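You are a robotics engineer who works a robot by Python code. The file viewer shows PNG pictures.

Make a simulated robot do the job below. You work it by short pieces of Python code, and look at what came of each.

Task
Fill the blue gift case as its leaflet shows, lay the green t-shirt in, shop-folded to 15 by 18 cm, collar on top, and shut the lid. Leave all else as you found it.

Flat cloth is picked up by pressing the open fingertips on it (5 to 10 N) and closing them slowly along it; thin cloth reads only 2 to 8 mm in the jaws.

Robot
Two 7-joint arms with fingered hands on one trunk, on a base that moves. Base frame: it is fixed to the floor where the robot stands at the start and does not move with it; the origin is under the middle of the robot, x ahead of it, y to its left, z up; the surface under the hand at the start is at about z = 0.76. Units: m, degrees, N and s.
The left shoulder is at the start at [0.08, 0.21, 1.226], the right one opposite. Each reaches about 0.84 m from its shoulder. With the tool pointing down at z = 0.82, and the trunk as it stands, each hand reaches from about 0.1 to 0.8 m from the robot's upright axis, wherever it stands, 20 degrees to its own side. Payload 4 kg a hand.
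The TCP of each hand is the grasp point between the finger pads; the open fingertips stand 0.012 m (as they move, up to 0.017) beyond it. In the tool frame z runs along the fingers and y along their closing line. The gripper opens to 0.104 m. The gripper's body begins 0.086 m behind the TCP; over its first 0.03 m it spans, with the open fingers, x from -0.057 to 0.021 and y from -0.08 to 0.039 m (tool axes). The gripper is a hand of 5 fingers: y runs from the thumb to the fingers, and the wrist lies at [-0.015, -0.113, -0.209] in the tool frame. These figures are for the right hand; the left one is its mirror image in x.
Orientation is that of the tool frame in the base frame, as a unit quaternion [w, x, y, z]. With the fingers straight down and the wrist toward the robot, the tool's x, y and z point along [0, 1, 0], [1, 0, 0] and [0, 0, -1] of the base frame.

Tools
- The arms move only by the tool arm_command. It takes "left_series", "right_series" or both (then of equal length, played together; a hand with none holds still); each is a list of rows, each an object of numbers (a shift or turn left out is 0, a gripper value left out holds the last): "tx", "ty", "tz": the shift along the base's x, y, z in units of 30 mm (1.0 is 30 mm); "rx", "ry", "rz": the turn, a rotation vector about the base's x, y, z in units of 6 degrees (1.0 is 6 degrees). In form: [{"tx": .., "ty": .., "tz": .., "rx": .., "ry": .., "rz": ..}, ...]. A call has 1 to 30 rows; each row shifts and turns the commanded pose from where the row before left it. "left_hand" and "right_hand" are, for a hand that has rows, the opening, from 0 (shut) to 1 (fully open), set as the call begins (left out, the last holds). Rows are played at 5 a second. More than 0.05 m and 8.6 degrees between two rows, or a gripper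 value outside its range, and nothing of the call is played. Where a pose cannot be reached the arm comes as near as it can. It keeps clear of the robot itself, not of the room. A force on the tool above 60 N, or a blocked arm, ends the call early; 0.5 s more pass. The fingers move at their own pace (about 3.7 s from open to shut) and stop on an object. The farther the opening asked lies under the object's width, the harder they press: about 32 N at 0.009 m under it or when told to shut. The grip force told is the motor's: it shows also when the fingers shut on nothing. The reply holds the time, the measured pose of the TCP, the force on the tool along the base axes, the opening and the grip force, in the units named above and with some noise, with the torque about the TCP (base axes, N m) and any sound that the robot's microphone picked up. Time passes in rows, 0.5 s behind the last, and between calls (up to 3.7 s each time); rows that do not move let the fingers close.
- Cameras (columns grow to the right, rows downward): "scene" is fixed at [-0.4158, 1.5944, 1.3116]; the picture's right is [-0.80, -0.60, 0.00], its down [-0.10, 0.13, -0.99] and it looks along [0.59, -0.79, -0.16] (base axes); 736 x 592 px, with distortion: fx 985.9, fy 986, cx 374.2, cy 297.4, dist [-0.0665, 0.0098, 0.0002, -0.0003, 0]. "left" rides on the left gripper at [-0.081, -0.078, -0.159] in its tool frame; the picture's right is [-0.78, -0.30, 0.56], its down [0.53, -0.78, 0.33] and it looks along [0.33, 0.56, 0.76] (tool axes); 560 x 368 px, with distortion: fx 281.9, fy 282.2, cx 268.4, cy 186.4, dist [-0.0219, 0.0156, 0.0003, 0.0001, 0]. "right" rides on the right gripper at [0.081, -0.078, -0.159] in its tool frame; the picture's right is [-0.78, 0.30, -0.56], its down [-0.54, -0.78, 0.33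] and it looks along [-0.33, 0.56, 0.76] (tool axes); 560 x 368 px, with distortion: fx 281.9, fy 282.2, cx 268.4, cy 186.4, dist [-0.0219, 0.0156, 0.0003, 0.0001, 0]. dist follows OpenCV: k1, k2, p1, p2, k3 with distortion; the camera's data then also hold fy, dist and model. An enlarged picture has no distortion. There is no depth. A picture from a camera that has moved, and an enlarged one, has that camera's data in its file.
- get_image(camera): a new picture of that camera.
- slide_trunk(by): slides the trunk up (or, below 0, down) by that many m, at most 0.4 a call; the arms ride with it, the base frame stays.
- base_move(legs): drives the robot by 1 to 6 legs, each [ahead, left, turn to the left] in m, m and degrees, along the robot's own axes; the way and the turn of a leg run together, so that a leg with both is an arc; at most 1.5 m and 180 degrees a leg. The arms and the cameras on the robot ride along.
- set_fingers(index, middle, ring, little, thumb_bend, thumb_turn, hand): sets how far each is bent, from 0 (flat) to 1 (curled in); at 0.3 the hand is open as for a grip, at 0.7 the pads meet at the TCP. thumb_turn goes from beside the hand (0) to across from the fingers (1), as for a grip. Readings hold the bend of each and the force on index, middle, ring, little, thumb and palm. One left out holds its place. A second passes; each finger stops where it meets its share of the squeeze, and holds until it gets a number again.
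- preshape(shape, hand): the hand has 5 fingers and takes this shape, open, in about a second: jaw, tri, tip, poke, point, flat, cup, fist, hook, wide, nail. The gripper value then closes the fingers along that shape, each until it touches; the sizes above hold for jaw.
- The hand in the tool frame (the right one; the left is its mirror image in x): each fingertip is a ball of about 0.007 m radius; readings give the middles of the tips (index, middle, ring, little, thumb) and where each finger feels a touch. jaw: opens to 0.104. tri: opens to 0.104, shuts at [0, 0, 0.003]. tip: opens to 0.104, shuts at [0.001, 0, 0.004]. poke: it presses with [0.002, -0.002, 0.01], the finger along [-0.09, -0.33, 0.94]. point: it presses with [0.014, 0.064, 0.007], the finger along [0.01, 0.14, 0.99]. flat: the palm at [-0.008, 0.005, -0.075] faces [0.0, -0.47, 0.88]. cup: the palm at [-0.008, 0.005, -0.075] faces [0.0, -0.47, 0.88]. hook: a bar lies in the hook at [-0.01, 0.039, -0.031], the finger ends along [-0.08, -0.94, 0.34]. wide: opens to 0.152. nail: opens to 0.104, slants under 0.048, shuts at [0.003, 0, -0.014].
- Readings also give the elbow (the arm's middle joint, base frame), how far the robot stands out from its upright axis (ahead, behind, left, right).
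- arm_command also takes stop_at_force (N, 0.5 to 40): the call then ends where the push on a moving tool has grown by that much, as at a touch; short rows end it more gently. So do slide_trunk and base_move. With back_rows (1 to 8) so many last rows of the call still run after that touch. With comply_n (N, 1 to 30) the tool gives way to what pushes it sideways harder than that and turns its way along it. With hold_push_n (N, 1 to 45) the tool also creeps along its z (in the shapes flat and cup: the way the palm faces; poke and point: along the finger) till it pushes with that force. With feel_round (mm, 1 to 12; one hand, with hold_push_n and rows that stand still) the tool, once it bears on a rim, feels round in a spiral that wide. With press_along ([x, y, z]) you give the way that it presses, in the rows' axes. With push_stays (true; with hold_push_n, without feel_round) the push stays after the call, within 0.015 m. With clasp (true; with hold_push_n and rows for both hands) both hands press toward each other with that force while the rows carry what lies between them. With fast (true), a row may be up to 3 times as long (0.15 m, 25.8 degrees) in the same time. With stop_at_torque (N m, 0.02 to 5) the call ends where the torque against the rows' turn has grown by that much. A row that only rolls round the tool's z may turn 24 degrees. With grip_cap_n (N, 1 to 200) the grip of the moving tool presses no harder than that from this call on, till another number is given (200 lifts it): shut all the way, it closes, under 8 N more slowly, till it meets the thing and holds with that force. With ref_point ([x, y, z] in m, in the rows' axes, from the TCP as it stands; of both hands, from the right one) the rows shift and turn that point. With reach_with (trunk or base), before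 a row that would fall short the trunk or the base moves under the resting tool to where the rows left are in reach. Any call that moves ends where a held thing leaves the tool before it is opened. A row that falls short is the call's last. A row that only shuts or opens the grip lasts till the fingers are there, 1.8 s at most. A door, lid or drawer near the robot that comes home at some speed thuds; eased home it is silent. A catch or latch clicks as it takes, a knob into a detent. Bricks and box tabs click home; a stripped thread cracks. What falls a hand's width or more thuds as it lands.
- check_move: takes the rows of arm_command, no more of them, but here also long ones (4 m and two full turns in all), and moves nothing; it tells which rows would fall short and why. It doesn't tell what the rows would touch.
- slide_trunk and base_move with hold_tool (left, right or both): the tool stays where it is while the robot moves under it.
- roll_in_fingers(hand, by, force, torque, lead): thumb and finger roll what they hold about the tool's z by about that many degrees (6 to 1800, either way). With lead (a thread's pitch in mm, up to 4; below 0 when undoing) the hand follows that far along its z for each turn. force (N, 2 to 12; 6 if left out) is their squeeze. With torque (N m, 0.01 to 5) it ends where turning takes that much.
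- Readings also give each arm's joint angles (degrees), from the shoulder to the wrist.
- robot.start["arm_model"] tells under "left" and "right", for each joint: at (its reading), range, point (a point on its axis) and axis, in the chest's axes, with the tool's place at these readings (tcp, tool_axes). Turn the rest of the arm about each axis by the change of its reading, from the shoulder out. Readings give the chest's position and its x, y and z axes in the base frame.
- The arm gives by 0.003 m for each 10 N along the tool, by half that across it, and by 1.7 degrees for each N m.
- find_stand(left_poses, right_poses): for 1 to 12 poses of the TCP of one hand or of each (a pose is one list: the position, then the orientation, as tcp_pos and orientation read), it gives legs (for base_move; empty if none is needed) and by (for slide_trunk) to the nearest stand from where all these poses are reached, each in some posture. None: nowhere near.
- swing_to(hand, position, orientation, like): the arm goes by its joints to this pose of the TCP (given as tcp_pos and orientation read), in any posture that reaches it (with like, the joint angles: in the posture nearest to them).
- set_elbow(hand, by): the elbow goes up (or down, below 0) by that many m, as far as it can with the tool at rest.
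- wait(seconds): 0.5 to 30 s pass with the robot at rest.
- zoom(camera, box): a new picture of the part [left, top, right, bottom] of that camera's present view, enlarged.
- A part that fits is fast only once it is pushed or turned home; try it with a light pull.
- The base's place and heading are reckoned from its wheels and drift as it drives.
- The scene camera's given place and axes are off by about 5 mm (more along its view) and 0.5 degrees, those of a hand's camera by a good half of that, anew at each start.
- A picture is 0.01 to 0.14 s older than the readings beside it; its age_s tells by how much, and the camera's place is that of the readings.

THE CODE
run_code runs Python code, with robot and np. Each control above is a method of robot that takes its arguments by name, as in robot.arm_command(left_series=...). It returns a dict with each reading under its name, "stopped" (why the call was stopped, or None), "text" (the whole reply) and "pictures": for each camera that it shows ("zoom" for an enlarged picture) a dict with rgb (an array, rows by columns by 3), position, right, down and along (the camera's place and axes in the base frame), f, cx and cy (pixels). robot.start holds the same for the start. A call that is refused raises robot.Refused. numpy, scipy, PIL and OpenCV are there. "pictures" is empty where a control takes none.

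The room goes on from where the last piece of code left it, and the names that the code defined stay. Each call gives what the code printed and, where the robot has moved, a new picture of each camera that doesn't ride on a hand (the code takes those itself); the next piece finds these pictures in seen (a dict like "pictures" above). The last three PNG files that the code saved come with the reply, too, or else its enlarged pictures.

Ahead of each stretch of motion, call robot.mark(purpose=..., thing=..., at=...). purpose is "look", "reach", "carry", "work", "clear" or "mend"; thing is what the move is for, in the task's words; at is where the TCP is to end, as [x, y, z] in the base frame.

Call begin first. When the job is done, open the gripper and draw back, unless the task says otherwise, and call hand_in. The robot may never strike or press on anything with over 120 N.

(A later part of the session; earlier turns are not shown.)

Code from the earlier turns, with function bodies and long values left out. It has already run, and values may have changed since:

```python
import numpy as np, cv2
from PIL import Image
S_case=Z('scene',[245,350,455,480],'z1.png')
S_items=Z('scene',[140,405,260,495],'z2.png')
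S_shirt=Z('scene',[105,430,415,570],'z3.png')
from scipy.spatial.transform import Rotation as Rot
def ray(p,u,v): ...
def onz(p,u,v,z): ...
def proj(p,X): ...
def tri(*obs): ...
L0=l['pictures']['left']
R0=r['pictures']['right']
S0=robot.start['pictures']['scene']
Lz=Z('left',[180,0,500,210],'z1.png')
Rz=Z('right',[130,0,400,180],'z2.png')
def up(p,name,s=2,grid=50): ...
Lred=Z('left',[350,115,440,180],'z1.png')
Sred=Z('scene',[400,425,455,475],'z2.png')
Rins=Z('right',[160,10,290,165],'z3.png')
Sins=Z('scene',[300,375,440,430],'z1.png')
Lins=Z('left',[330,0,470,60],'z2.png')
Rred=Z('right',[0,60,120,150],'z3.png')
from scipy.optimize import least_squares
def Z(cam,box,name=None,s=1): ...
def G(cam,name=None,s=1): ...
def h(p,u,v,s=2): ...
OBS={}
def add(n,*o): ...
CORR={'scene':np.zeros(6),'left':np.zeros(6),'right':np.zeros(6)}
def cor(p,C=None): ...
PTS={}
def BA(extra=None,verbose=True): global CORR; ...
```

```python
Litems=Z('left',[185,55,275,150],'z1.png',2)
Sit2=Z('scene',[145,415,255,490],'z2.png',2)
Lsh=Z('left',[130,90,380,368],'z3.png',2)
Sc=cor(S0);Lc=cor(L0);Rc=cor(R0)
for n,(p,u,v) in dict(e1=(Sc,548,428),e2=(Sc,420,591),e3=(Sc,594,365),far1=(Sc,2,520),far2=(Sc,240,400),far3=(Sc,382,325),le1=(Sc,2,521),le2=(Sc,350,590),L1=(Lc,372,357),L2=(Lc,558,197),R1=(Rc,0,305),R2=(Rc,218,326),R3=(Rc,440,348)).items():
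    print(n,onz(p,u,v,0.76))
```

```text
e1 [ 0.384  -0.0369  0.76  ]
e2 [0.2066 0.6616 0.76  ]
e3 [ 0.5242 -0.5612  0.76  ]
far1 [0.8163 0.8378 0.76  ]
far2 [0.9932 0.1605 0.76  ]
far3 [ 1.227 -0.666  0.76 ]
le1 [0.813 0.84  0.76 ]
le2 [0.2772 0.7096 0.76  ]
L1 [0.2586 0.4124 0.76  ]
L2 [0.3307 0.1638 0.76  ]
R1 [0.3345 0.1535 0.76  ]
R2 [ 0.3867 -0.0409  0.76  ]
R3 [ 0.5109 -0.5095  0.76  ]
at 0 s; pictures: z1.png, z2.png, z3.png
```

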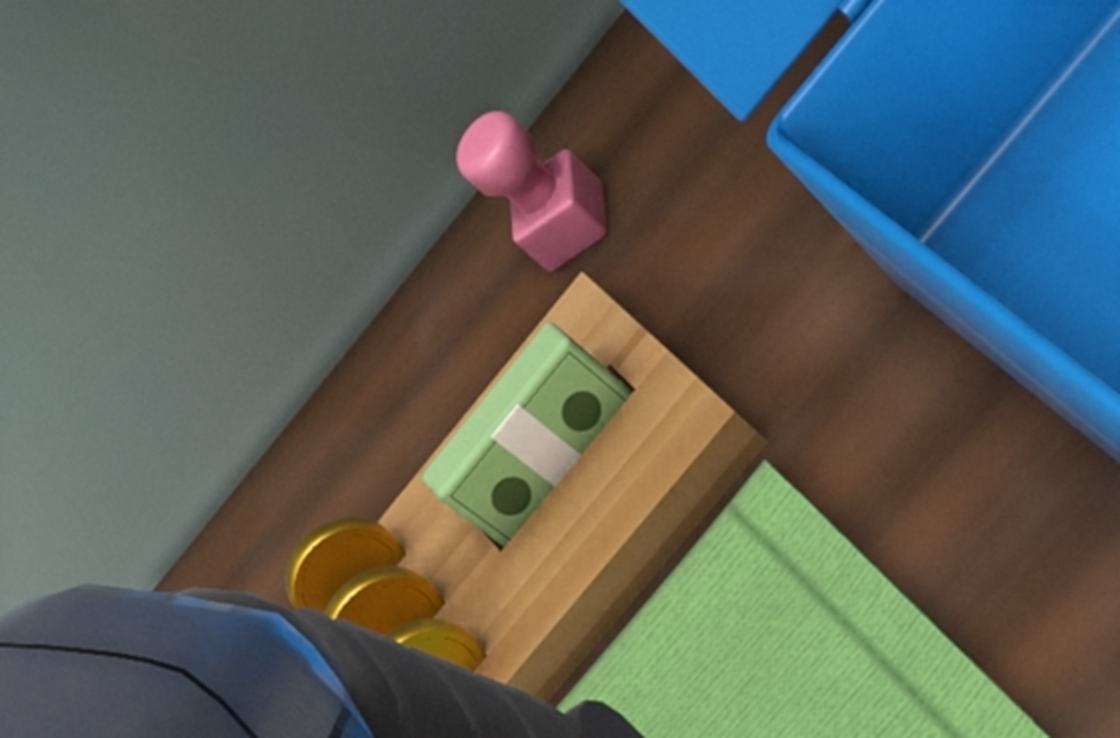

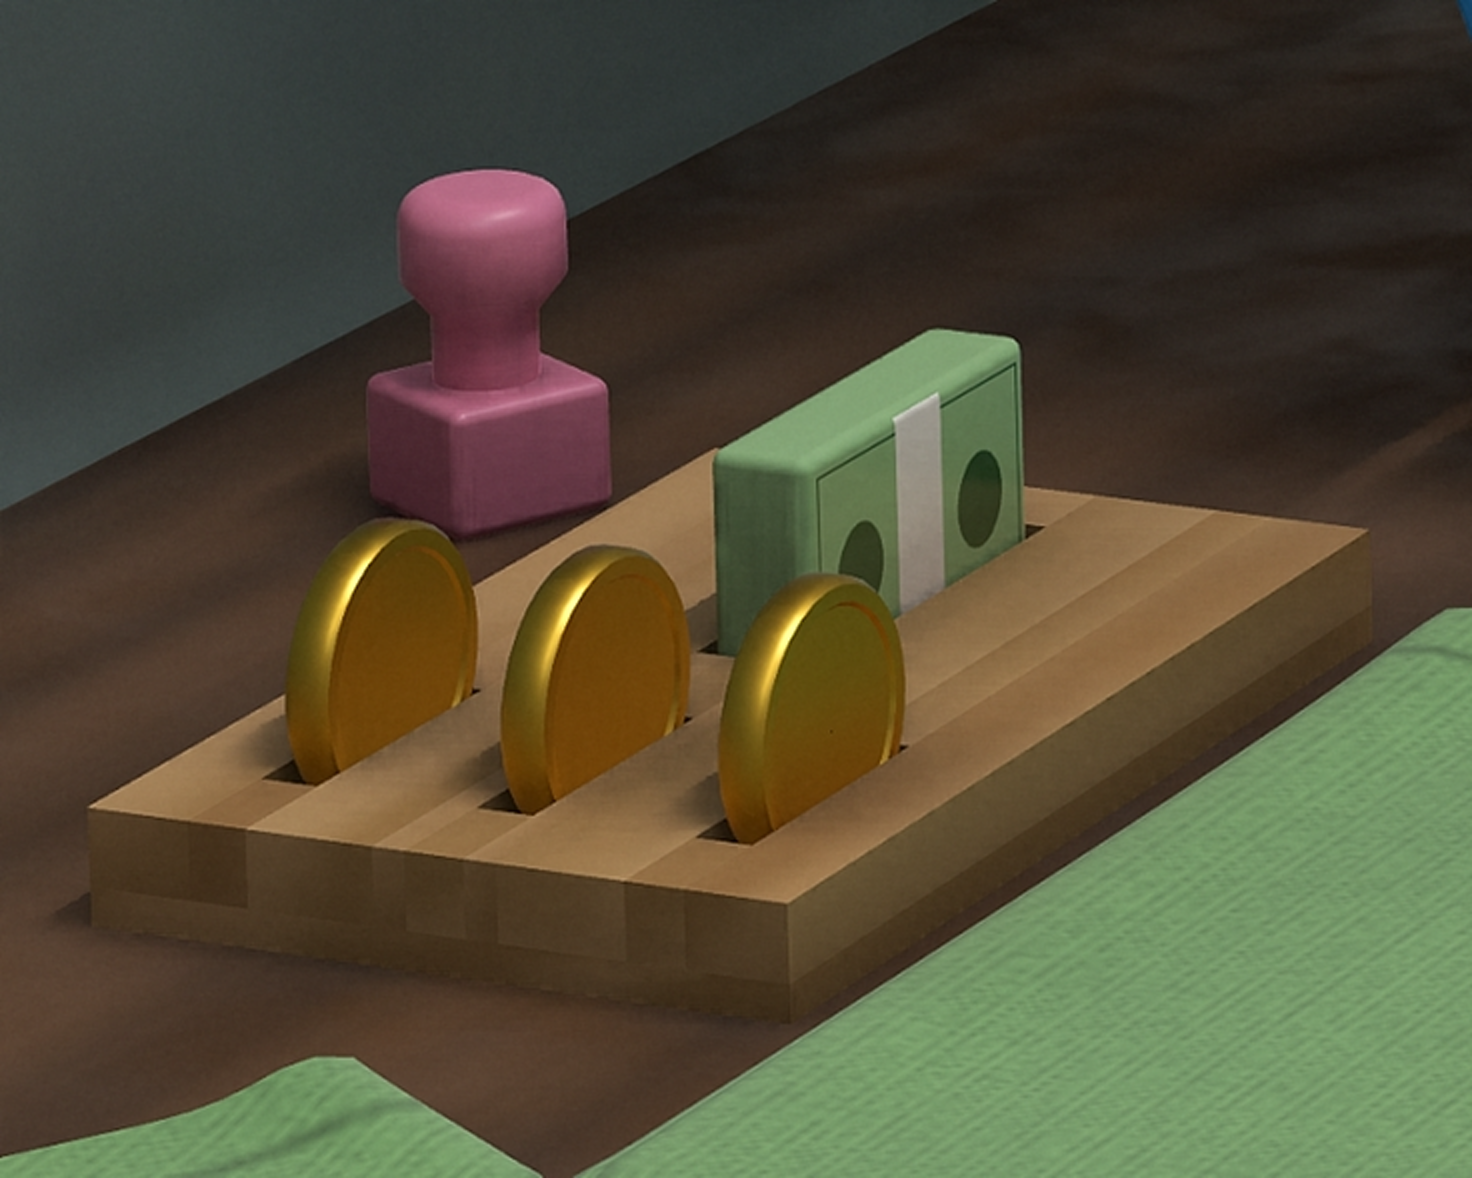

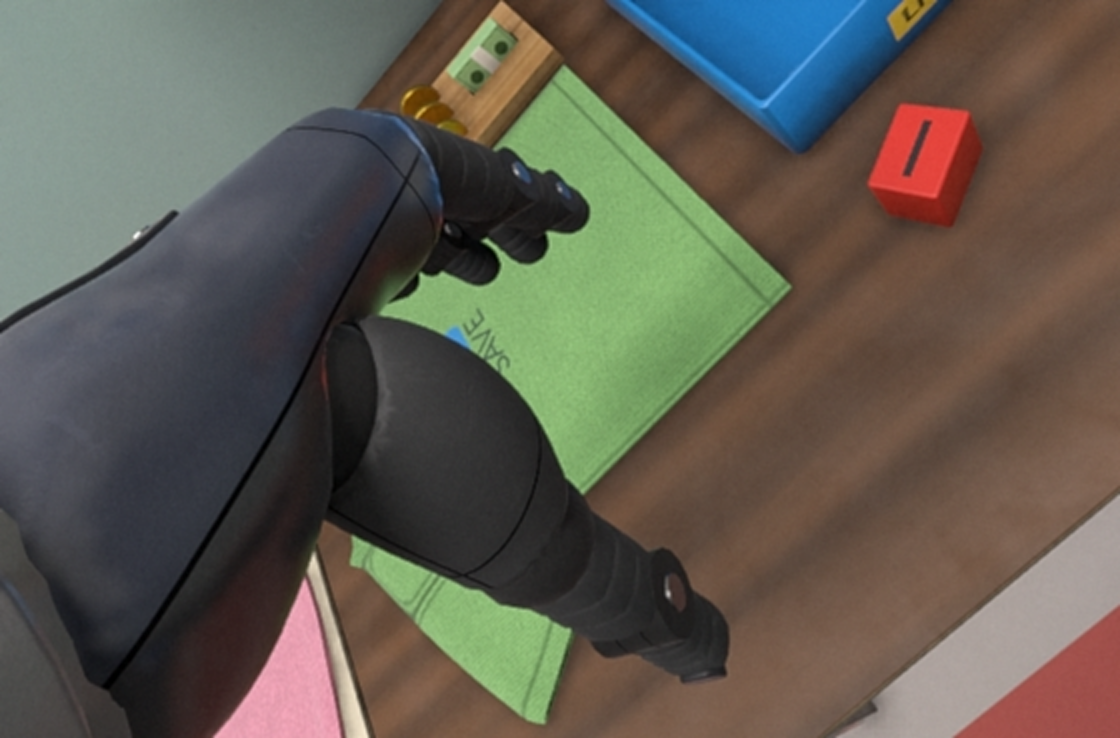

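```python
add('rackNR',h(Litems,733,410),h(Sit2,1368,530))
add('bandT1',h(Litems,519,404),h(Sit2,939,393)); add('bandT2',h(Litems,492,437),h(Sit2,892,419))
add('dot1',h(Litems,581,410),h(Sit2,980,499))
add('nslotNR',h(Litems,635,389),h(Sit2,1048,527))
add('hemnear',h(Lsh,792,287),(S_shirt,701,296))
BA(verbose=False)
TH=np.radians(15.2); A_=np.array([np.cos(TH),np.sin(TH),0]); B_=np.array([-np.sin(TH),np.cos(TH),0]); Z_=np.array([0,0,1.])
RT=np.stack([A_,B_,Z_],1)
def T(X): return np.asarray(X)@RT     # base -> table frame
def W(a,b,z): return a*A_+b*B_+z*Z_
for n in PTS: print(n,T(PTS[n]),tri(*[(cor(p),u,v) for p,u,v in OBS[n]])[1])
def oz(o,z): return T(onz(cor(o[0]),o[1],o[2],z))
def tr(*o):
    X,e=tri(*[(cor(p),u,v) for p,u,v in o]); return T(X),e
zr=PTS['rackNR'][2]
print('rack',[oz(h(Sit2,*uv),zr) for uv in [(89,806),(788,903),(1368,530)]],oz(h(Litems,582,272),zr))
print('slots',[oz(h(Sit2,*uv),zr) for uv in [(262,779),(322,786),(482,690),(478,809),(533,815),(694,717),(693,838),(752,844),(910,745)]])
print('stamp top',tr(h(Litems,492,143),h(Sit2,482,187)))
print('stamp corner',tr(h(Litems,573,203),h(Sit2,607,381)),tr(h(Litems,514,238),h(Sit2,458,418)),tr(h(Litems,551,271),h(Sit2,459,541)),tr(h(Litems,606,232),h(Sit2,611,497)))
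print('case',tr((Lz,266,228),(S_case,477,342)),tr((Lz,135,128),(S_case,52,292)),tr(h(Rins,692,622),(S_case,659,199)),tr(h(Rins,765,103),(S_case,281,161)))
print('lid bottom',tr(h(Litems,743,121),(S_case,39,285)),tr(h(Rins,779,84),(S_case,277,153)))
for n,uv in dict(hemfar=(355,245),hemnear=(701,296),armpitnear=(590,406),slvn1=(655,400),slvn2=(683,464),shN=(462,479),colN=(333,486),colF=(188,461),shF=(125,416),slvf2=(38,362),slvf1=(157,324),armpitfar=(197,345)).items():
    print(n,oz((S_shirt,*uv),0.763))
```

```text
{'scene': array([-0.0015,  0.0002,  0.002 , -0.0029,  0.0014,  0.0028]), 'left': array([ 0.0001,  0.0005, -0.0003,  0.0001, -0.0046, -0.0002]), 'right': array([ 0.0004, -0.0001,  0.0001, -0.0018,  0.0007, -0.0056])} 7.9785058783056195
insFL [ 0.8086 -0.0349  0.7828] [0.0002, 0.0002, 0.0]
p1FL [ 0.7998 -0.0538  0.7828] [0.0001, 0.0002, 0.0001]
p1NL [ 0.7648 -0.0538  0.783 ] [0.0003, 0.0002, 0.0001]
p1FR [ 0.8004 -0.1006  0.7829] [0.0002, 0.0002]
p1NR [ 0.765  -0.1007  0.7828] [0.0001, 0.0001]
p2FL [ 0.746  -0.0646  0.7828] [0.0001, 0.0002, 0.0001]
p2NL [ 0.7209 -0.0646  0.7828] [0.0002, 0.0001, 0.0003]
p2FR [ 0.7464 -0.0899  0.7823] [0.0002, 0.0002]
p2NR [ 0.7213 -0.0902  0.7826] [0.0002, 0.0002]
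p3FL [ 0.7011 -0.0488  0.7824] [0.0001, 0.0001, 0.0]
p3NL [ 0.686  -0.0488  0.7824] [0.0002, 0.0002, 0.0001]
p3FR [ 0.7013 -0.1059  0.7825] [0.0002, 0.0002]
p3NR [ 0.6863 -0.1062  0.7825] [0.0, 0.0]
p4FL [ 0.6631 -0.0589  0.7821] [0.0001, 0.0001, 0.0001]
p4NL [ 0.6558 -0.0588  0.7822] [0.0, 0.0, 0.0]
p4FR [ 0.6638 -0.0961  0.782 ] [0.0002, 0.0002]
p4NR [ 0.6565 -0.0961  0.7821] [0.0, 0.0]
p5FL [ 0.635  -0.0588  0.7823] [0.0001, 0.0002, 0.0]
p5NL [ 0.6277 -0.0587  0.7825] [0.0001, 0.0001]
p5FR [ 0.6353 -0.0957  0.7823] [0.0, 0.0]
labTR [ 0.582  -0.044   0.7991] [0.0003, 0.0002, 0.0002]
labBR [ 0.5822 -0.0443  0.7769] [0.0001, 0.0001, 0.0001]
labTL [0.582  0.0862 0.799 ] [0.0, 0.0]
labBL [0.5818 0.0863 0.7772] [0.0001, 0.0001]
rs1 [0.522  0.1202 0.802 ] [0.0001, 0.0, 0.0001]
rs2 [0.5183 0.1185 0.8021] [0.0001, 0.0, 0.0]
rs3 [0.5055 0.1457 0.8019] [0.0, 0.0]
rs4 [0.5091 0.1476 0.802 ] [0.0001, 0.0001]
rackNR [0.8071 0.2196 0.7781] [0.0002, 0.0002]
bandT1 [0.8471 0.2575 0.8029] [0.0001, 0.0001]
bandT2 [0.8471 0.2691 0.8029] [0.0002, 0.0002]
dot1 [0.8473 0.2482 0.7862] [0.0001, 0.0001]
nslotNR [0.8457 0.2341 0.7784] [0.0001, 0.0001]
hemnear [0.5276 0.223  0.7648] [0.0002, 0.0002]
rack [array([0.9009, 0.3683, 0.7781]), array([0.8041, 0.3678, 0.7781]), array([0.8067, 0.2201, 0.7781])] [0.9027 0.2214 0.7781]
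slots [array([0.8868, 0.3525, 0.7781]), array([0.8785, 0.3521, 0.7781]), array([0.8796, 0.3146, 0.7781]), array([0.8563, 0.3525, 0.7781]), array([0.8489, 0.352 , 0.7781]), array([0.8496, 0.3141, 0.7781]), array([0.8265, 0.3522, 0.7781]), array([0.8188, 0.3515, 0.7781]), array([0.8193, 0.3136, 0.7781])]
stamp top (array([0.9421, 0.212 , 0.8054]), [0.0019, 0.0019])
stamp corner (array([0.9266, 0.2087, 0.7806]), [0.0006, 0.0006]) (array([0.9377, 0.2282, 0.7808]), [0.0001, 0.0001]) (array([0.9381, 0.2282, 0.7638]), [0.0001, 0.0001]) (array([0.9272, 0.2083, 0.7649]), [0.0, 0.0])
case (array([0.5837, 0.1632, 0.8212]), [0.0002, 0.0002]) (array([0.8106, 0.1642, 0.8219]), [0.0008, 0.0008]) (array([ 0.5844, -0.1216,  0.8213]), [0.0007, 0.0007]) (array([ 0.8129, -0.1224,  0.8215]), [0.0006, 0.0006])
lid bottom (array([0.817 , 0.1662, 0.8258]), [0.0003, 0.0003]) (array([ 0.8166, -0.1237,  0.8267]), [0.0006, 0.0006])
hemfar [0.8022 0.2064 0.763 ]
hemnear [0.5296 0.2182 0.763 ]
armpitnear [0.5274 0.4226 0.763 ]
slvn1 [0.494 0.4   0.763]
slvn2 [0.4461 0.4813 0.763 ]
shN [0.5545 0.5442 0.763 ]
colN [0.6175 0.578  0.763 ]
colF [0.7108 0.5779 0.763 ]
shF [0.781  0.5355 0.763 ]
slvf2 [0.8815 0.4814 0.763 ]
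slvf1 [0.8482 0.3967 0.763 ]
armpitfar [0.803  0.4201 0.763 ]
at 0 s; pictures: none, as the robot has not moved
```

```python
def onplane(o,axis,val):
    p,u,v=o; O,d=ray(cor(p),u,v); O=T(O); d=T(d); return O+d*(val-O[axis])/d[axis]
print('lid top L',onplane((S0,211,290),1,0.166),'R',onplane((S0,284,269),1,-0.124),'tab',onplane((S0,239,271),1,0.04))
sh=onplane((S0,97,227),0,1.02); print('shelf wall',sh)
print('shelf near',oz((S0,208,231),sh[2]),oz((S0,329,209),sh[2]))
print('leaflet', oz((S0,211,226),sh[2]), oz((S0,323,208),sh[2]))
for u in (506,528,573,590): print(u,onplane((S0,u,540),0,0.40))
Sleg=Z('scene',[420,360,736,592],'z1.png')
Rb=Z('right',[0,250,330,368],'z2.png',2)
Scol=Z('scene',[160,490,290,570],'z3.png')
```

```text
lid top L [0.9003 0.166  1.0388] R [ 0.902  -0.124   1.0379] tab [0.9139 0.04   1.055 ]
shelf wall [1.02   0.3198 1.1596]
shelf near [0.8116 0.3188 1.1596] [ 0.8109 -0.1451  1.1596]
leaflet [0.8496 0.2452 1.1596] [ 0.8328 -0.1649  1.1596]
506 [0.4    0.0192 0.5926]
528 [ 0.4    -0.1701  0.5157]
573 [ 0.4    -0.7199  0.292 ]
590 [ 0.4    -1.0181  0.1707]
at 0 s; pictures: z1.png, z2.png, z3.png
```

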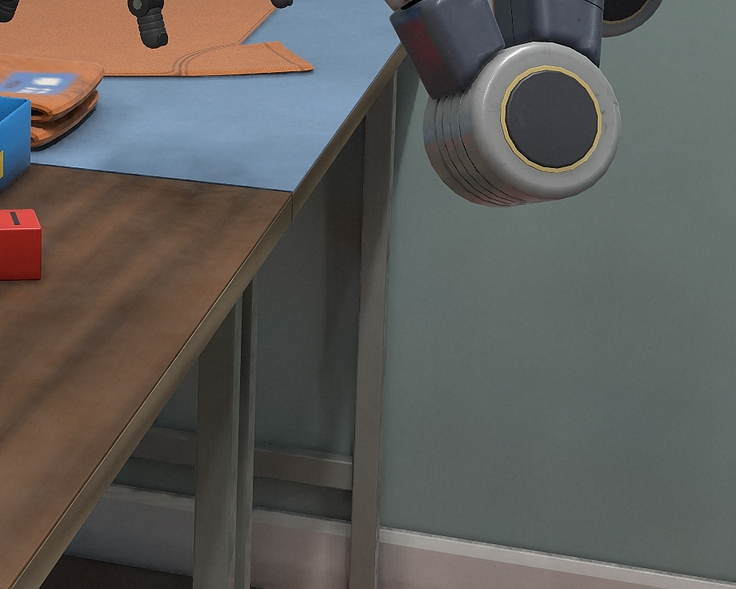

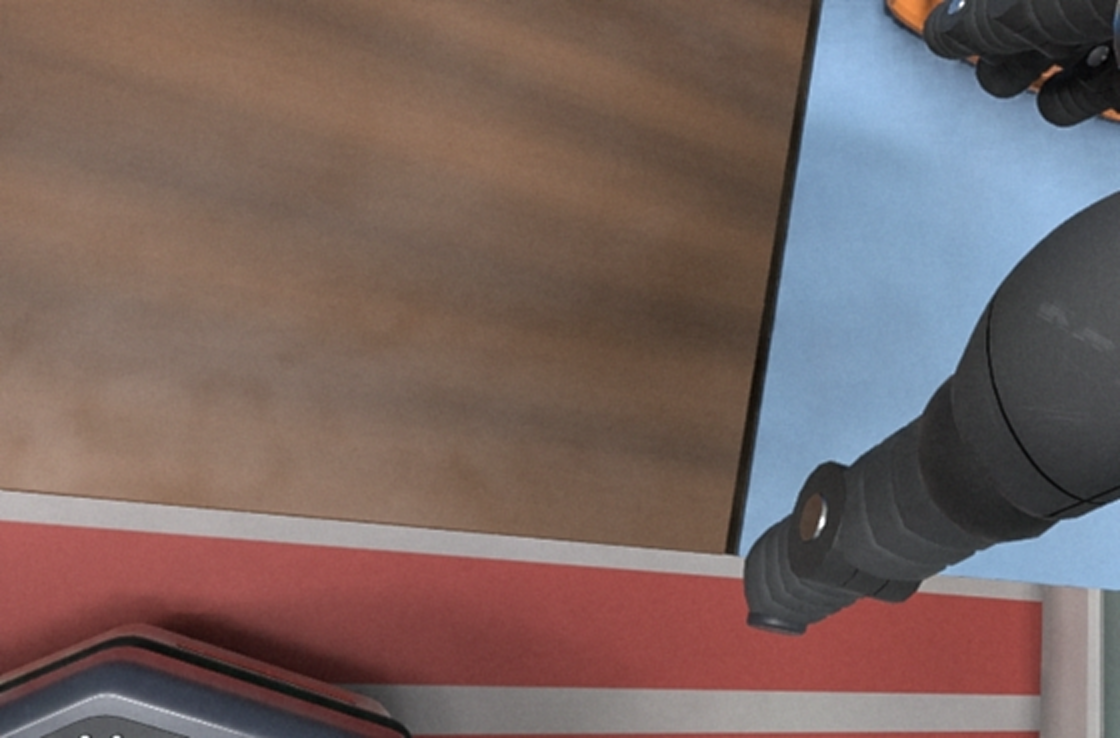

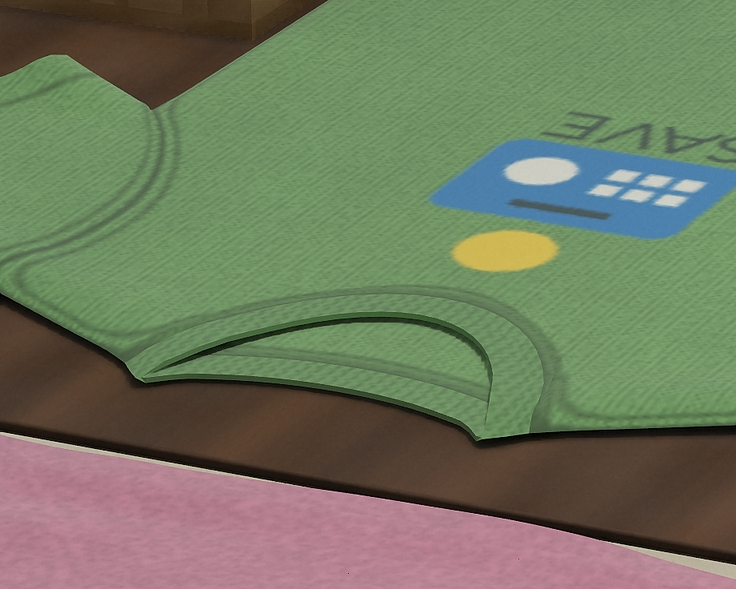

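```python
for z in (0.03,0.1,0.2):
    print(z,[onz(cor(Rb),*h(Rb,*uv)[1:],z) for uv in [(0,685),(135,624),(385,703),(412,737)]])
zt=0.801
print('red',[oz(h(Lred,*uv),zt) for uv in [(427,157),(726,192),(586,567),(286,510)]])
print('red bottom',tr(h(Lred,652,690),(Sred,490,484)),tr(h(Lred,375,634),(Sred,253,487)))
print('stamp base', [oz(h(Sit2,*uv),0.7807) for uv in [(366,381),(458,418),(609,381)]],[oz(h(Litems,*uv),0.7807) for uv in [(514,238),(573,203),(568,150)]])
print('stamp top',onplane(h(Sit2,482,187),0,0.9425))
print('notes',[oz(h(Sit2,*uv),0.8029) for uv in [(714,459),(808,470),(1021,340),(930,328)]])
for uv,a in [((398,519),0.883),((613,545),0.853),((830,574),0.823)]: print('coin top',onplane(h(Sit2,*uv),0,a))
def quat(R): q=Rot.from_matrix(R).as_quat(); return [q[3],q[0],q[1],q[2]]
R_DOWN=np.array([[0,1,0],[1,0,0],[0,0,-1.]]).T
def Rtool(yaw=0,tilt=0,roll=0):
    # yaw about z from the table's a axis; tilt>0: wrist leans back toward the robot; roll about the closing line
    return Rot.from_euler('z',np.degrees(TH)+yaw,degrees=True).as_matrix()@Rot.from_euler('y',-tilt,degrees=True).as_matrix()@Rot.from_euler('x',roll,degrees=True).as_matrix()@R_DOWN
print(Rtool(0,10))
poses=[list(W(*p))+quat(Rtool(*o)) for p,o in [((0.942,0.212,0.80),(-25,0)),((0.883,0.333,0.79),(0,0)),((0.783,-0.077,0.8),(0,0)),((0.603,-0.077,0.8),(0,-10)),((0.514,0.133,0.79),(25,0))]]
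print(robot.find_stand(left_poses=poses))
```

```text
0.03 [array([0.1892, 0.1576, 0.03  ]), array([0.2481, 0.1037, 0.03  ]), array([ 0.2509, -0.103 ,  0.03  ]), array([ 0.2346, -0.1381,  0.03  ])]
0.1 [array([0.1997, 0.1546, 0.1   ]), array([0.2547, 0.1043, 0.1   ]), array([ 0.2573, -0.0889,  0.1   ]), array([ 0.2421, -0.1217,  0.1   ])]
0.2 [array([0.2146, 0.1503, 0.2   ]), array([0.2642, 0.1051, 0.2   ]), array([ 0.2665, -0.0688,  0.2   ]), array([ 0.2528, -0.0983,  0.2   ])]
red [array([0.5386, 0.1194, 0.801 ]), array([0.5085, 0.1052, 0.801 ]), array([0.4884, 0.1462, 0.801 ]), array([0.519 , 0.1607, 0.801 ])]
red bottom (array([0.4892, 0.1458, 0.7616]), [0.0002, 0.0002]) (array([0.5194, 0.1604, 0.762 ]), [0.0002, 0.0002])
stamp base [array([0.9576, 0.219 , 0.7807]), array([0.9375, 0.2284, 0.7807]), array([0.9273, 0.2075, 0.7807])] [array([0.938 , 0.2282, 0.7807]), array([0.9253, 0.2087, 0.7807]), array([0.9458, 0.1982, 0.7807])]
stamp top [0.9425 0.2128 0.8073]
notes [array([0.86  , 0.2907, 0.8029]), array([0.8467, 0.2903, 0.8029]), array([0.8489, 0.234 , 0.8029]), array([0.8625, 0.2337, 0.8029])]
coin top [0.883  0.3266 0.8035]
coin top [0.853  0.3256 0.8034]
coin top [0.823  0.3249 0.803 ]
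[[-0.2622  0.9504  0.1676]
 [ 0.965   0.2582  0.0455]
 [ 0.      0.1736 -0.9848]]
{'stopped': None, 'text': 'legs: [[0.15, 0.225, 0.0], [0.0, 0.0, -15.0]]\nby: -0.2', 'legs': [[0.15, 0.225, 0.0], [0.0, 0.0, -15.0]], 'by': -0.2, 'pictures': {}}
at 0 s; pictures: scene
```

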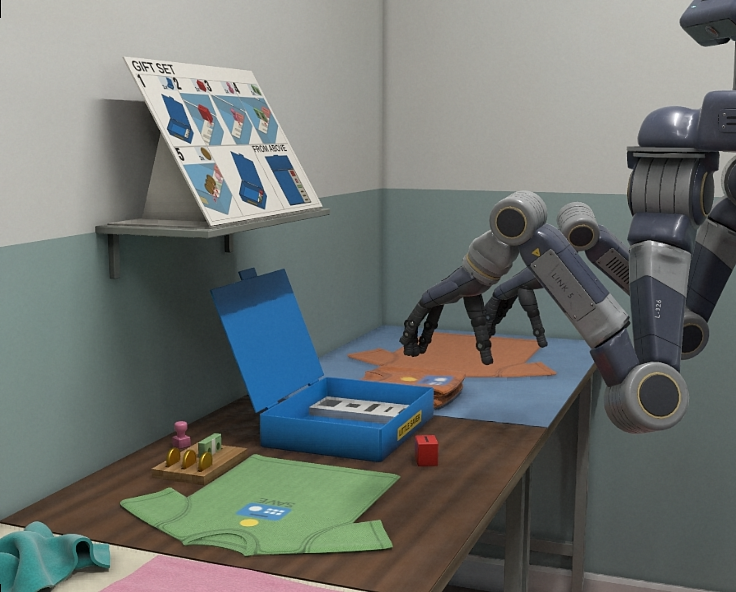

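```python
AM=robot.start['arm_model']
def fk(hand,q,full=False):
    m=AM[hand]; R=np.eye(3); t=np.zeros(3); pts=[]
    for i in range(7):
        p=np.array(m['point'][i]); ax=np.array(m['axis'][i]); ax=ax/np.linalg.norm(ax)
        pts.append(R@p+t)
        Ri=Rot.from_rotvec(ax*np.radians(q[i]-m['at'][i])).as_matrix()
        t=R@(p-Ri@p)+t; R=R@Ri
    P=R@np.array(m['tcp'])+t; Rt=R@np.array(m['tool_axes']).T
    return (P,Rt,pts) if full else (P,Rt)
def ik(hand,Pw,Rw,stand,q0=None):
    # stand=(x,y,heading deg,chest z)
    Rc=Rot.from_euler('z',stand[2],degrees=True).as_matrix(); c=np.array([stand[0],stand[1],stand[3]])
    P=Rc.T@(Pw-c); R=Rc.T@Rw; rg=np.array(AM[hand]['range']); q0=np.array(AM[hand]['at'] if q0 is None else q0)
    def f(q):
        p,r=fk(hand,q); return np.r_[(p-P)*1000,Rot.from_matrix(r@R.T).as_rotvec()*300,(q-q0)*0.002]
    s=least_squares(f,np.clip(q0,rg[:,0]+4,rg[:,1]-4),bounds=(rg[:,0]+3,rg[:,1]-3))
    _,_,pts=fk(hand,s.x,True)
    return s.x,np.linalg.norm(f(s.x)[:6]),T(Rc@pts[3]+c),T(Rc@pts[5]+c)
keys=[('left',(0.514,0.133,0.79),(25,10)),('left',(0.783,-0.077,0.80),(0,10)),('left',(0.783,-0.077,0.86),(0,10)),('left',(0.942,0.212,0.80),(-25,10)),('left',(0.942,0.212,0.80),(-25,0)),('left',(0.883,0.333,0.79),(0,0)),('left',(0.603,-0.077,0.8),(0,-15)),('left',(0.603,-0.077,0.86),(0,-15)),
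('left',(0.74,0.54,0.77),(0,0)),('left',(0.70,0.54,1.07),(0,0)),('left',(0.46,0.54,0.77),(0,0)),('right',(0.74,0.24,0.77),(0,0)),('right',(0.70,0.24,1.07),(0,0)),('right',(0.46,0.24,0.77),(0,0))]
for st in [(0.16,0.14,0,1.225),(0.17,0.17,0,1.175)]:
    xy=W(st[0],st[1],0); print(st,xy)
    for hd,p,o in keys:
        q,e,el,wr=ik(hd,W(*p),Rtool(*o),(xy[0],xy[1],st[2],st[3])); print(hd,p,o,np.round(q),round(e,1),el)
```

```text
(0.16, 0.14, 0, 1.225) [0.1177 0.1771 0.    ]
left (0.514, 0.133, 0.79) (25, 10) [ 24. -16. -66. 100. -61. -85.  81.] 0.0 [0.1973 0.3248 0.9394]
left (0.783, -0.077, 0.8) (0, 10) [-18.  57. -63.  31.   3. -58.  82.] 0.0 [0.5076 0.2012 1.0562]
left (0.783, -0.077, 0.86) (0, 10) [-14.  59. -61.  42.   3. -68.  76.] 0.0 [0.5197 0.2152 1.0631]
left (0.942, 0.212, 0.8) (-25, 10) [ 21.  56. -43.  25.  55. -31. -26.] 0.0 [0.5281 0.359  1.046 ]
left (0.942, 0.212, 0.8) (-25, 0) [ 12.  67. -41.   5.  59. -37. -30.] 0.4 [0.5602 0.3194 1.094 ]
left (0.883, 0.333, 0.79) (0, 0) [ 39.  47. -51.  48.  26. -48.  16.] 0.0 [0.4782 0.421  1.0136]
left (0.603, -0.077, 0.8) (0, -15) [104. -63. -90.  62. -76. -57.  30.] 8.6 [0.2646 0.0551 1.087 ]
left (0.603, -0.077, 0.86) (0, -15) [-13.  52. -56.  66.  20. -94.  76.] 0.0 [0.4996 0.2285 1.0309]
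left (0.74, 0.54, 0.77) (0, 0) [ 80.  32. -50.  67.  39. -55. -24.] 0.0 [0.3406 0.463  0.9654]
left (0.7, 0.54, 1.07) (0, 0) [ 80.  58. -37.  94.  50. -99.  -4.] 0.0 [0.3863 0.5491 1.055 ]
left (0.46, 0.54, 0.77) (0, 0) [104.  -7. -11. 102.  35. -87. -77.] 0.0 [0.2855 0.2646 0.9301]
right (0.74, 0.24, 0.77) (0, 0) [-48.  62. -23.   7. -10. -42.  55.] 0.0 [0.3996 0.0495 1.0695]
right (0.7, 0.24, 1.07) (0, 0) [-43.  70. -21.  55.  -3. -94.  39.] 0.0 [0.4281 0.0368 1.1064]
right (0.46, 0.24, 0.77) (0, 0) [-44.  18. -43.  81. -23. -83.  72.] 0.0 [ 0.2554 -0.0581  0.9352]
(0.17, 0.17, 0, 1.175) [0.1195 0.2086 0.    ]
left (0.514, 0.133, 0.79) (25, 10) [   4.    7.  -68.  103.  -43. -112.   89.] 0.0 [0.3303 0.3643 0.8766]
left (0.783, -0.077, 0.8) (0, 10) [-20.  62. -62.  33.   6. -65.  80.] 0.0 [0.5219 0.2137 1.0263]
left (0.783, -0.077, 0.86) (0, 10) [-17.  65. -60.  41.   7. -73.  75.] 0.0 [0.5344 0.2212 1.0392]
left (0.942, 0.212, 0.8) (-25, 10) [ 24.  56. -47.  39.  44. -39.  -9.] 0.0 [0.5353 0.4004 0.9952]
left (0.942, 0.212, 0.8) (-25, 0) [ 17.  64. -46.  26.  48. -46. -11.] 0.0 [0.5627 0.3734 1.0313]
left (0.883, 0.333, 0.79) (0, 0) [ 39.  48. -51.  59.  23. -58.  22.] 0.0 [0.4897 0.4528 0.9657]
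left (0.603, -0.077, 0.8) (0, -15) [-19.  54. -56.  59.  21. -91.  78.] 0.0 [0.5052 0.2328 0.9904]
left (0.603, -0.077, 0.86) (0, -15) [-18.  59. -54.  64.  23. -99.  77.] 0.0 [0.5179 0.226  1.0105]
left (0.74, 0.54, 0.77) (0, 0) [ 82.  30. -52.  80.  34. -64. -16.] 0.0 [0.3417 0.4871 0.9107]
left (0.7, 0.54, 1.07) (0, 0) [  76.   65.  -34.   97.   53. -106.    3.] 0.0 [0.4177 0.5878 1.0326]
left (0.46, 0.54, 0.77) (0, 0) [104. -11. -10. 115.  34. -95. -73.] 0.0 [0.2955 0.274  0.8848]
right (0.74, 0.24, 0.77) (0, 0) [-39.  52. -25.  38.  -7. -60.  47.] 0.0 [0.3984 0.0291 0.9752]
right (0.7, 0.24, 1.07) (0, 0) [ -40.   73.  -20.   61.   -2. -102.   35.] 0.0 [0.4486 0.0579 1.0708]
right (0.46, 0.24, 0.77) (0, 0) [-40.  14. -43.  95. -24. -90.  65.] 0.0 [ 0.2502 -0.0422  0.8807]
at 0 s; pictures: none, as the robot has not moved
```

```python
from scipy.spatial.transform import Slerp
from scipy.interpolate import PchipInterpolator
ST=dict(robot.start)
def upd(r):
    global ST
    if 'left_tcp_pos' in r: ST=r
    return r
# drift of the reckoned frame: true = DR @ told + Dt
DR=np.eye(3); Dt=np.zeros(3)
def q2R(q): return Rot.from_quat([q[1],q[2],q[3],q[0]]).as_matrix()
def pose(hd): return DR@np.array(ST[hd+'_tcp_pos'])+Dt, DR@q2R(ST[hd+'_orientation'])
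def tp(hd): return T(pose(hd)[0])
def ang(hd):
    R=Rot.from_euler('z',-TH).as_matrix()@pose(hd)[1]@R_DOWN.T
    y,p,r_=Rot.from_matrix(R).as_euler('ZYX',degrees=True); return np.array([y,-p,r_])
def show(r=None,hands=('left',)):
    r=r or ST
    print('t',r.get('clock'),'stopped:',r.get('stopped'))
    for hd in hands:
        print(hd,'tcp',tp(hd),'ang',np.round(ang(hd),1),'F',np.round(T(np.array(r[hd+'_wrist_force'])),1),'gap',r[hd+'_finger_gap'],'grip',r[hd+'_grasp_force'],'ff',r[hd+'_finger forces'],'q',r[hd+'_joint angles'])
    for ln in r['text'].split('\n'):
        if not ln.startswith(('left_','right_','clock','trunk','robot x','stands','chest')): print('  |',ln)
def curve(hd,wps,start=None):
    P0,R0_=start or pose(hd); Ps=[P0]; Rs=[R0_]
    for p,o in wps:
        Ps.append(W(*p)); Rs.append(Rs[-1] if o is None else (o if isinstance(o,np.ndarray) and o.shape==(3,3) else Rtool(*o)))
    Ps=np.array(Ps); Rs=Rot.from_matrix(np.array(Rs))
    d=np.linalg.norm(np.diff(Ps,axis=0),axis=1); a=np.degrees((Rs[1:]*Rs[:-1].inv()).magnitude())
    return Ps,Rs,d,a
def mkrows(P,Rs):
    rows=[]
    for i in range(1,len(P)):
        dp=DR.T@(P[i]-P[i-1])/0.03; dr=DR.T@np.degrees((Rs[i]*Rs[i-1].inv()).as_rotvec())/6
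        rows.append(dict(tx=float(dp[0]),ty=float(dp[1]),tz=float(dp[2]),rx=float(dr[0]),ry=float(dr[1]),rz=float(dr[2])))
    return rows
def plan(v=0.035,w=6.5,n=None,ease=True,**hw):
    C={hd:curve(hd,wps) for hd,wps in hw.items()}
    cost={hd:np.maximum(np.maximum(c[2]/v,c[3]/w),1e-3) for hd,c in C.items()}
    if len(set(len(c) for c in cost.values()))==1:
        m=np.max(list(cost.values()),0); cost={hd:m for hd in cost}
    tot=max(c.sum() for c in cost.values())
    N=n or int(min(30,max(2,np.ceil(tot*1.12+(1.5 if ease else 0)))))
    wts=np.ones(N)
    if ease and N>=4: wts[0]=.5; wts[-1]=.35; wts[-2]=.75
    s=np.r_[0,np.cumsum(wts)]/wts.sum(); out={}
    for hd,(Ps,Rs,d,a) in C.items():
        k=np.r_[0,np.cumsum(cost[hd])]/cost[hd].sum(); k[-1]=1; ss=np.clip(s,0,1)
        P=(PchipInterpolator(k,T(Ps))(ss))@RT.T
        out[hd+'_series']=mkrows(P,Slerp(k,Rs)(ss))
    return out
def go(left=None,right=None,v=0.035,w=6.5,n=None,ease=True,still=0,check=True,quiet=False,**kw):
    hw={k:x for k,x in (('left',left),('right',right)) if x}
    rows=plan(v,w,n,ease,**hw)
    if check:
        c=robot.check_move(**rows)
        if 'short' in c['text'] and 'no row' not in c['text'].lower() and 'none' not in c['text'].lower():
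            print('CHECK:',c['text']); raise RuntimeError('not moved')
    for k in rows: rows[k]=rows[k]+[dict(tx=0)]*still
    r=upd(robot.arm_command(**rows,**kw))
    if not quiet: show(r,tuple(hw))
    return r
def mark(p,thing,at): robot.mark(purpose=p,thing=thing,at=[float(x) for x in DR.T@(W(*at)-Dt)])
tgt=T(np.array([0.33,-0.38,0.99]))
rows=plan(right=[(tgt,(-25,0))]); print(len(rows['right_series']))
print(robot.check_move(**rows))
```

```text
16
{'stopped': None, 'text': 'every row is in reach\nright fingertips at the last pose, as now bent (base frame): [[0.388, -0.385, 0.988], [0.386, -0.401, 0.987], [0.383, -0.418, 0.991], [0.378, -0.433, 1.01], [0.271, -0.371, 0.989]]', 'every row is in reach': '', 'right fingertips at the last pose, as now bent (base frame)': [[0.388, -0.385, 0.988], [0.386, -0.401, 0.987], [0.383, -0.418, 0.991], [0.378, -0.433, 1.01], [0.271, -0.371, 0.989]], 'pictures': {}}
at 0 s; pictures: scene
```

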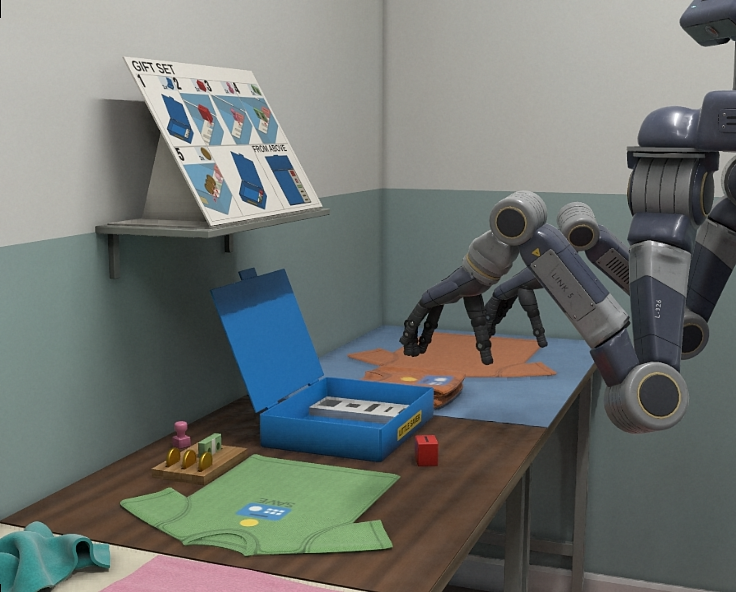

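```python
def go(left=None,right=None,v=0.035,w=6.5,n=None,ease=True,still=0,check=True,quiet=False,**kw):
    hw={k:x for k,x in (('left',left),('right',right)) if x}
    rows=plan(v,w,n,ease,**hw)
    if check:
        c=robot.check_move(**rows)
        if 'every row is in reach' not in c['text']:
            print('CHECK:',c['text']); raise RuntimeError('not moved')
    for k in rows: rows[k]=rows[k]+[dict(tx=0)]*still
    r=upd(robot.arm_command(**rows,**kw))
    if not quiet: show(r,tuple(hw))
    return r
mark('clear','room for the left hand at the gift case',tgt)
go(right=[(tgt,(-25,0))],v=0.04)
robot.mark(purpose='reach',thing='gift case and its items',at=[0.466,0.58,0.983])
r=upd(robot.base_move(legs=[[0.12,0.21,0]])); print(r['text'])
La=G('left','l.png',2)
```

```text
t 3.9 stopped: None
right tcp [ 0.2176 -0.4542  0.9902] ang [-25.    0.2   0. ] F [ 0.5 -1.1 -0.9] gap 0.1037 grip 0.1 ff [0.1, 0.1, 0.1, 0.1, 0.1, 0.0] q [58.1, 17.9, -7.2, 130.6, 28.4, -115.1, -20.9]
  | right joints allow a turn about the tool's z of: [40.0, -210.0]
clock: 6.1
left_tcp_pos: [0.4662, 0.5737, 0.9824]
left_orientation: [-0.001, 0.706, 0.708, -0.002]
left_wrist_force: [-0.6, -0.4, -2.2]
left_moment: [-0.22, -0.27, -0.02]
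left_finger_gap: 0.1037
left_grasp_force: 0.0
left_shape: jaw
left_bend: [0.3, 0.3, 0.3, 0.3, 0.3, 0.97]
left_finger forces: [0.0, 0.0, 0.1, 0.0, 0.1, 0.0]
left_fingertips: [[-0.006, 0.0582, 0.0034], [0.0114, 0.0588, 0.0039], [0.0283, 0.0596, 0.0004], [0.0428, 0.0566, -0.0188], [0.0, -0.0597, 0.0013]]
left_joint angles: [93.3, 27.4, -50.9, 126.6, 45.2, -104.0, -12.4]
left_elbow: [0.176, 0.539, 0.953]
right_tcp_pos: [0.4492, -0.1766, 0.99]
right_orientation: [0.0, 0.765, 0.644, -0.001]
right_wrist_force: [0.8, -0.4, 0.0]
right_moment: [0.2, 0.09, 0.18]
right_finger_gap: 0.1037
right_grasp_force: 0.0
right_shape: jaw
right_bend: [0.3, 0.3, 0.3, 0.3, 0.3, 0.97]
right_finger forces: [0.0, 0.1, 0.1, 0.1, 0.0, 0.0]
right_fingertips: [[0.006, 0.0573, 0.0033], [-0.0108, 0.0586, 0.0038], [-0.0281, 0.0596, 0.0], [-0.043, 0.0568, -0.0196], [0.0003, -0.0583, 0.0027]]
right_joint angles: [58.0, 17.9, -7.3, 130.5, 28.2, -115.3, -20.8]
right_elbow: [0.236, -0.07, 0.934]
trunk travel left (down, up): [-0.601, 0.239]
robot x, y, heading: [0.1182, 0.2039, 0.1]
stands out: [0.42, 0.27, 0.43, 0.44]
chest position: [0.1216, 0.2044, 1.2254]
chest axes: [[1.0, 0.001, -0.0018], [-0.001, 1.0, -0.0011], [0.0018, 0.0011, 1.0]]
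at 6 s; pictures: scene, l.png
```

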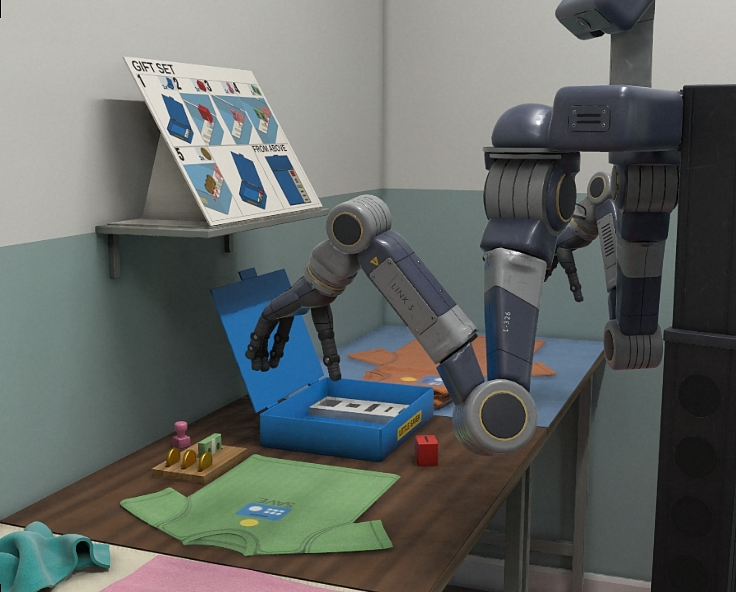

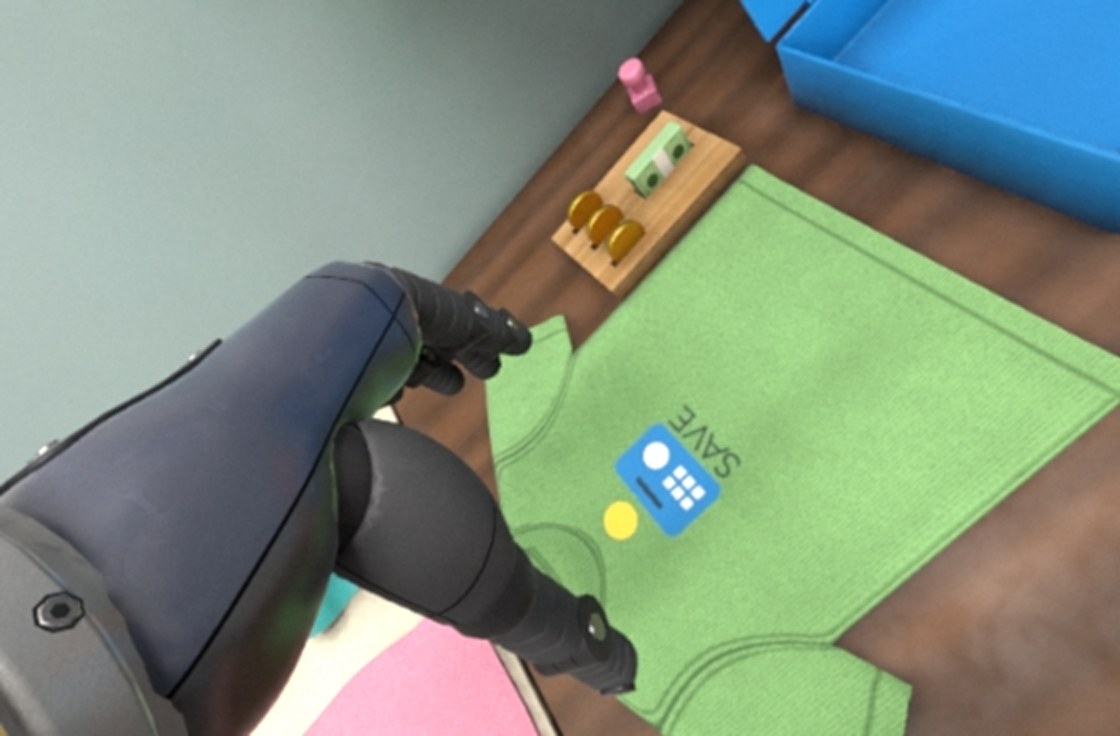

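```python
Lb=Z('left',[265,20,405,155],'z1.png',2)
Lb_sh=Z('left',[290,190,390,280],'z2.png',2)
mark('reach','red money box',(0.514,0.133,0.79))
r=upd(robot.preshape(shape='tip',hand='left')); print(r['left_fingertips'],r['left_bend'],r['left_finger_gap'])
Z('scene',[230,250,380,390],'z3.png');
```

```text
[[-0.0004, 0.0583, 0.0021], [0.0092, -0.0045, -0.0422], [0.0254, -0.0065, -0.0531], [0.0378, -0.0091, -0.0544], [0.0, -0.0597, 0.0013]] [0.31, 0.9, 0.93, 0.92, 0.3, 0.97] 0.0984
at 7 s; pictures: scene, z1.png, z2.png, z3.png
```

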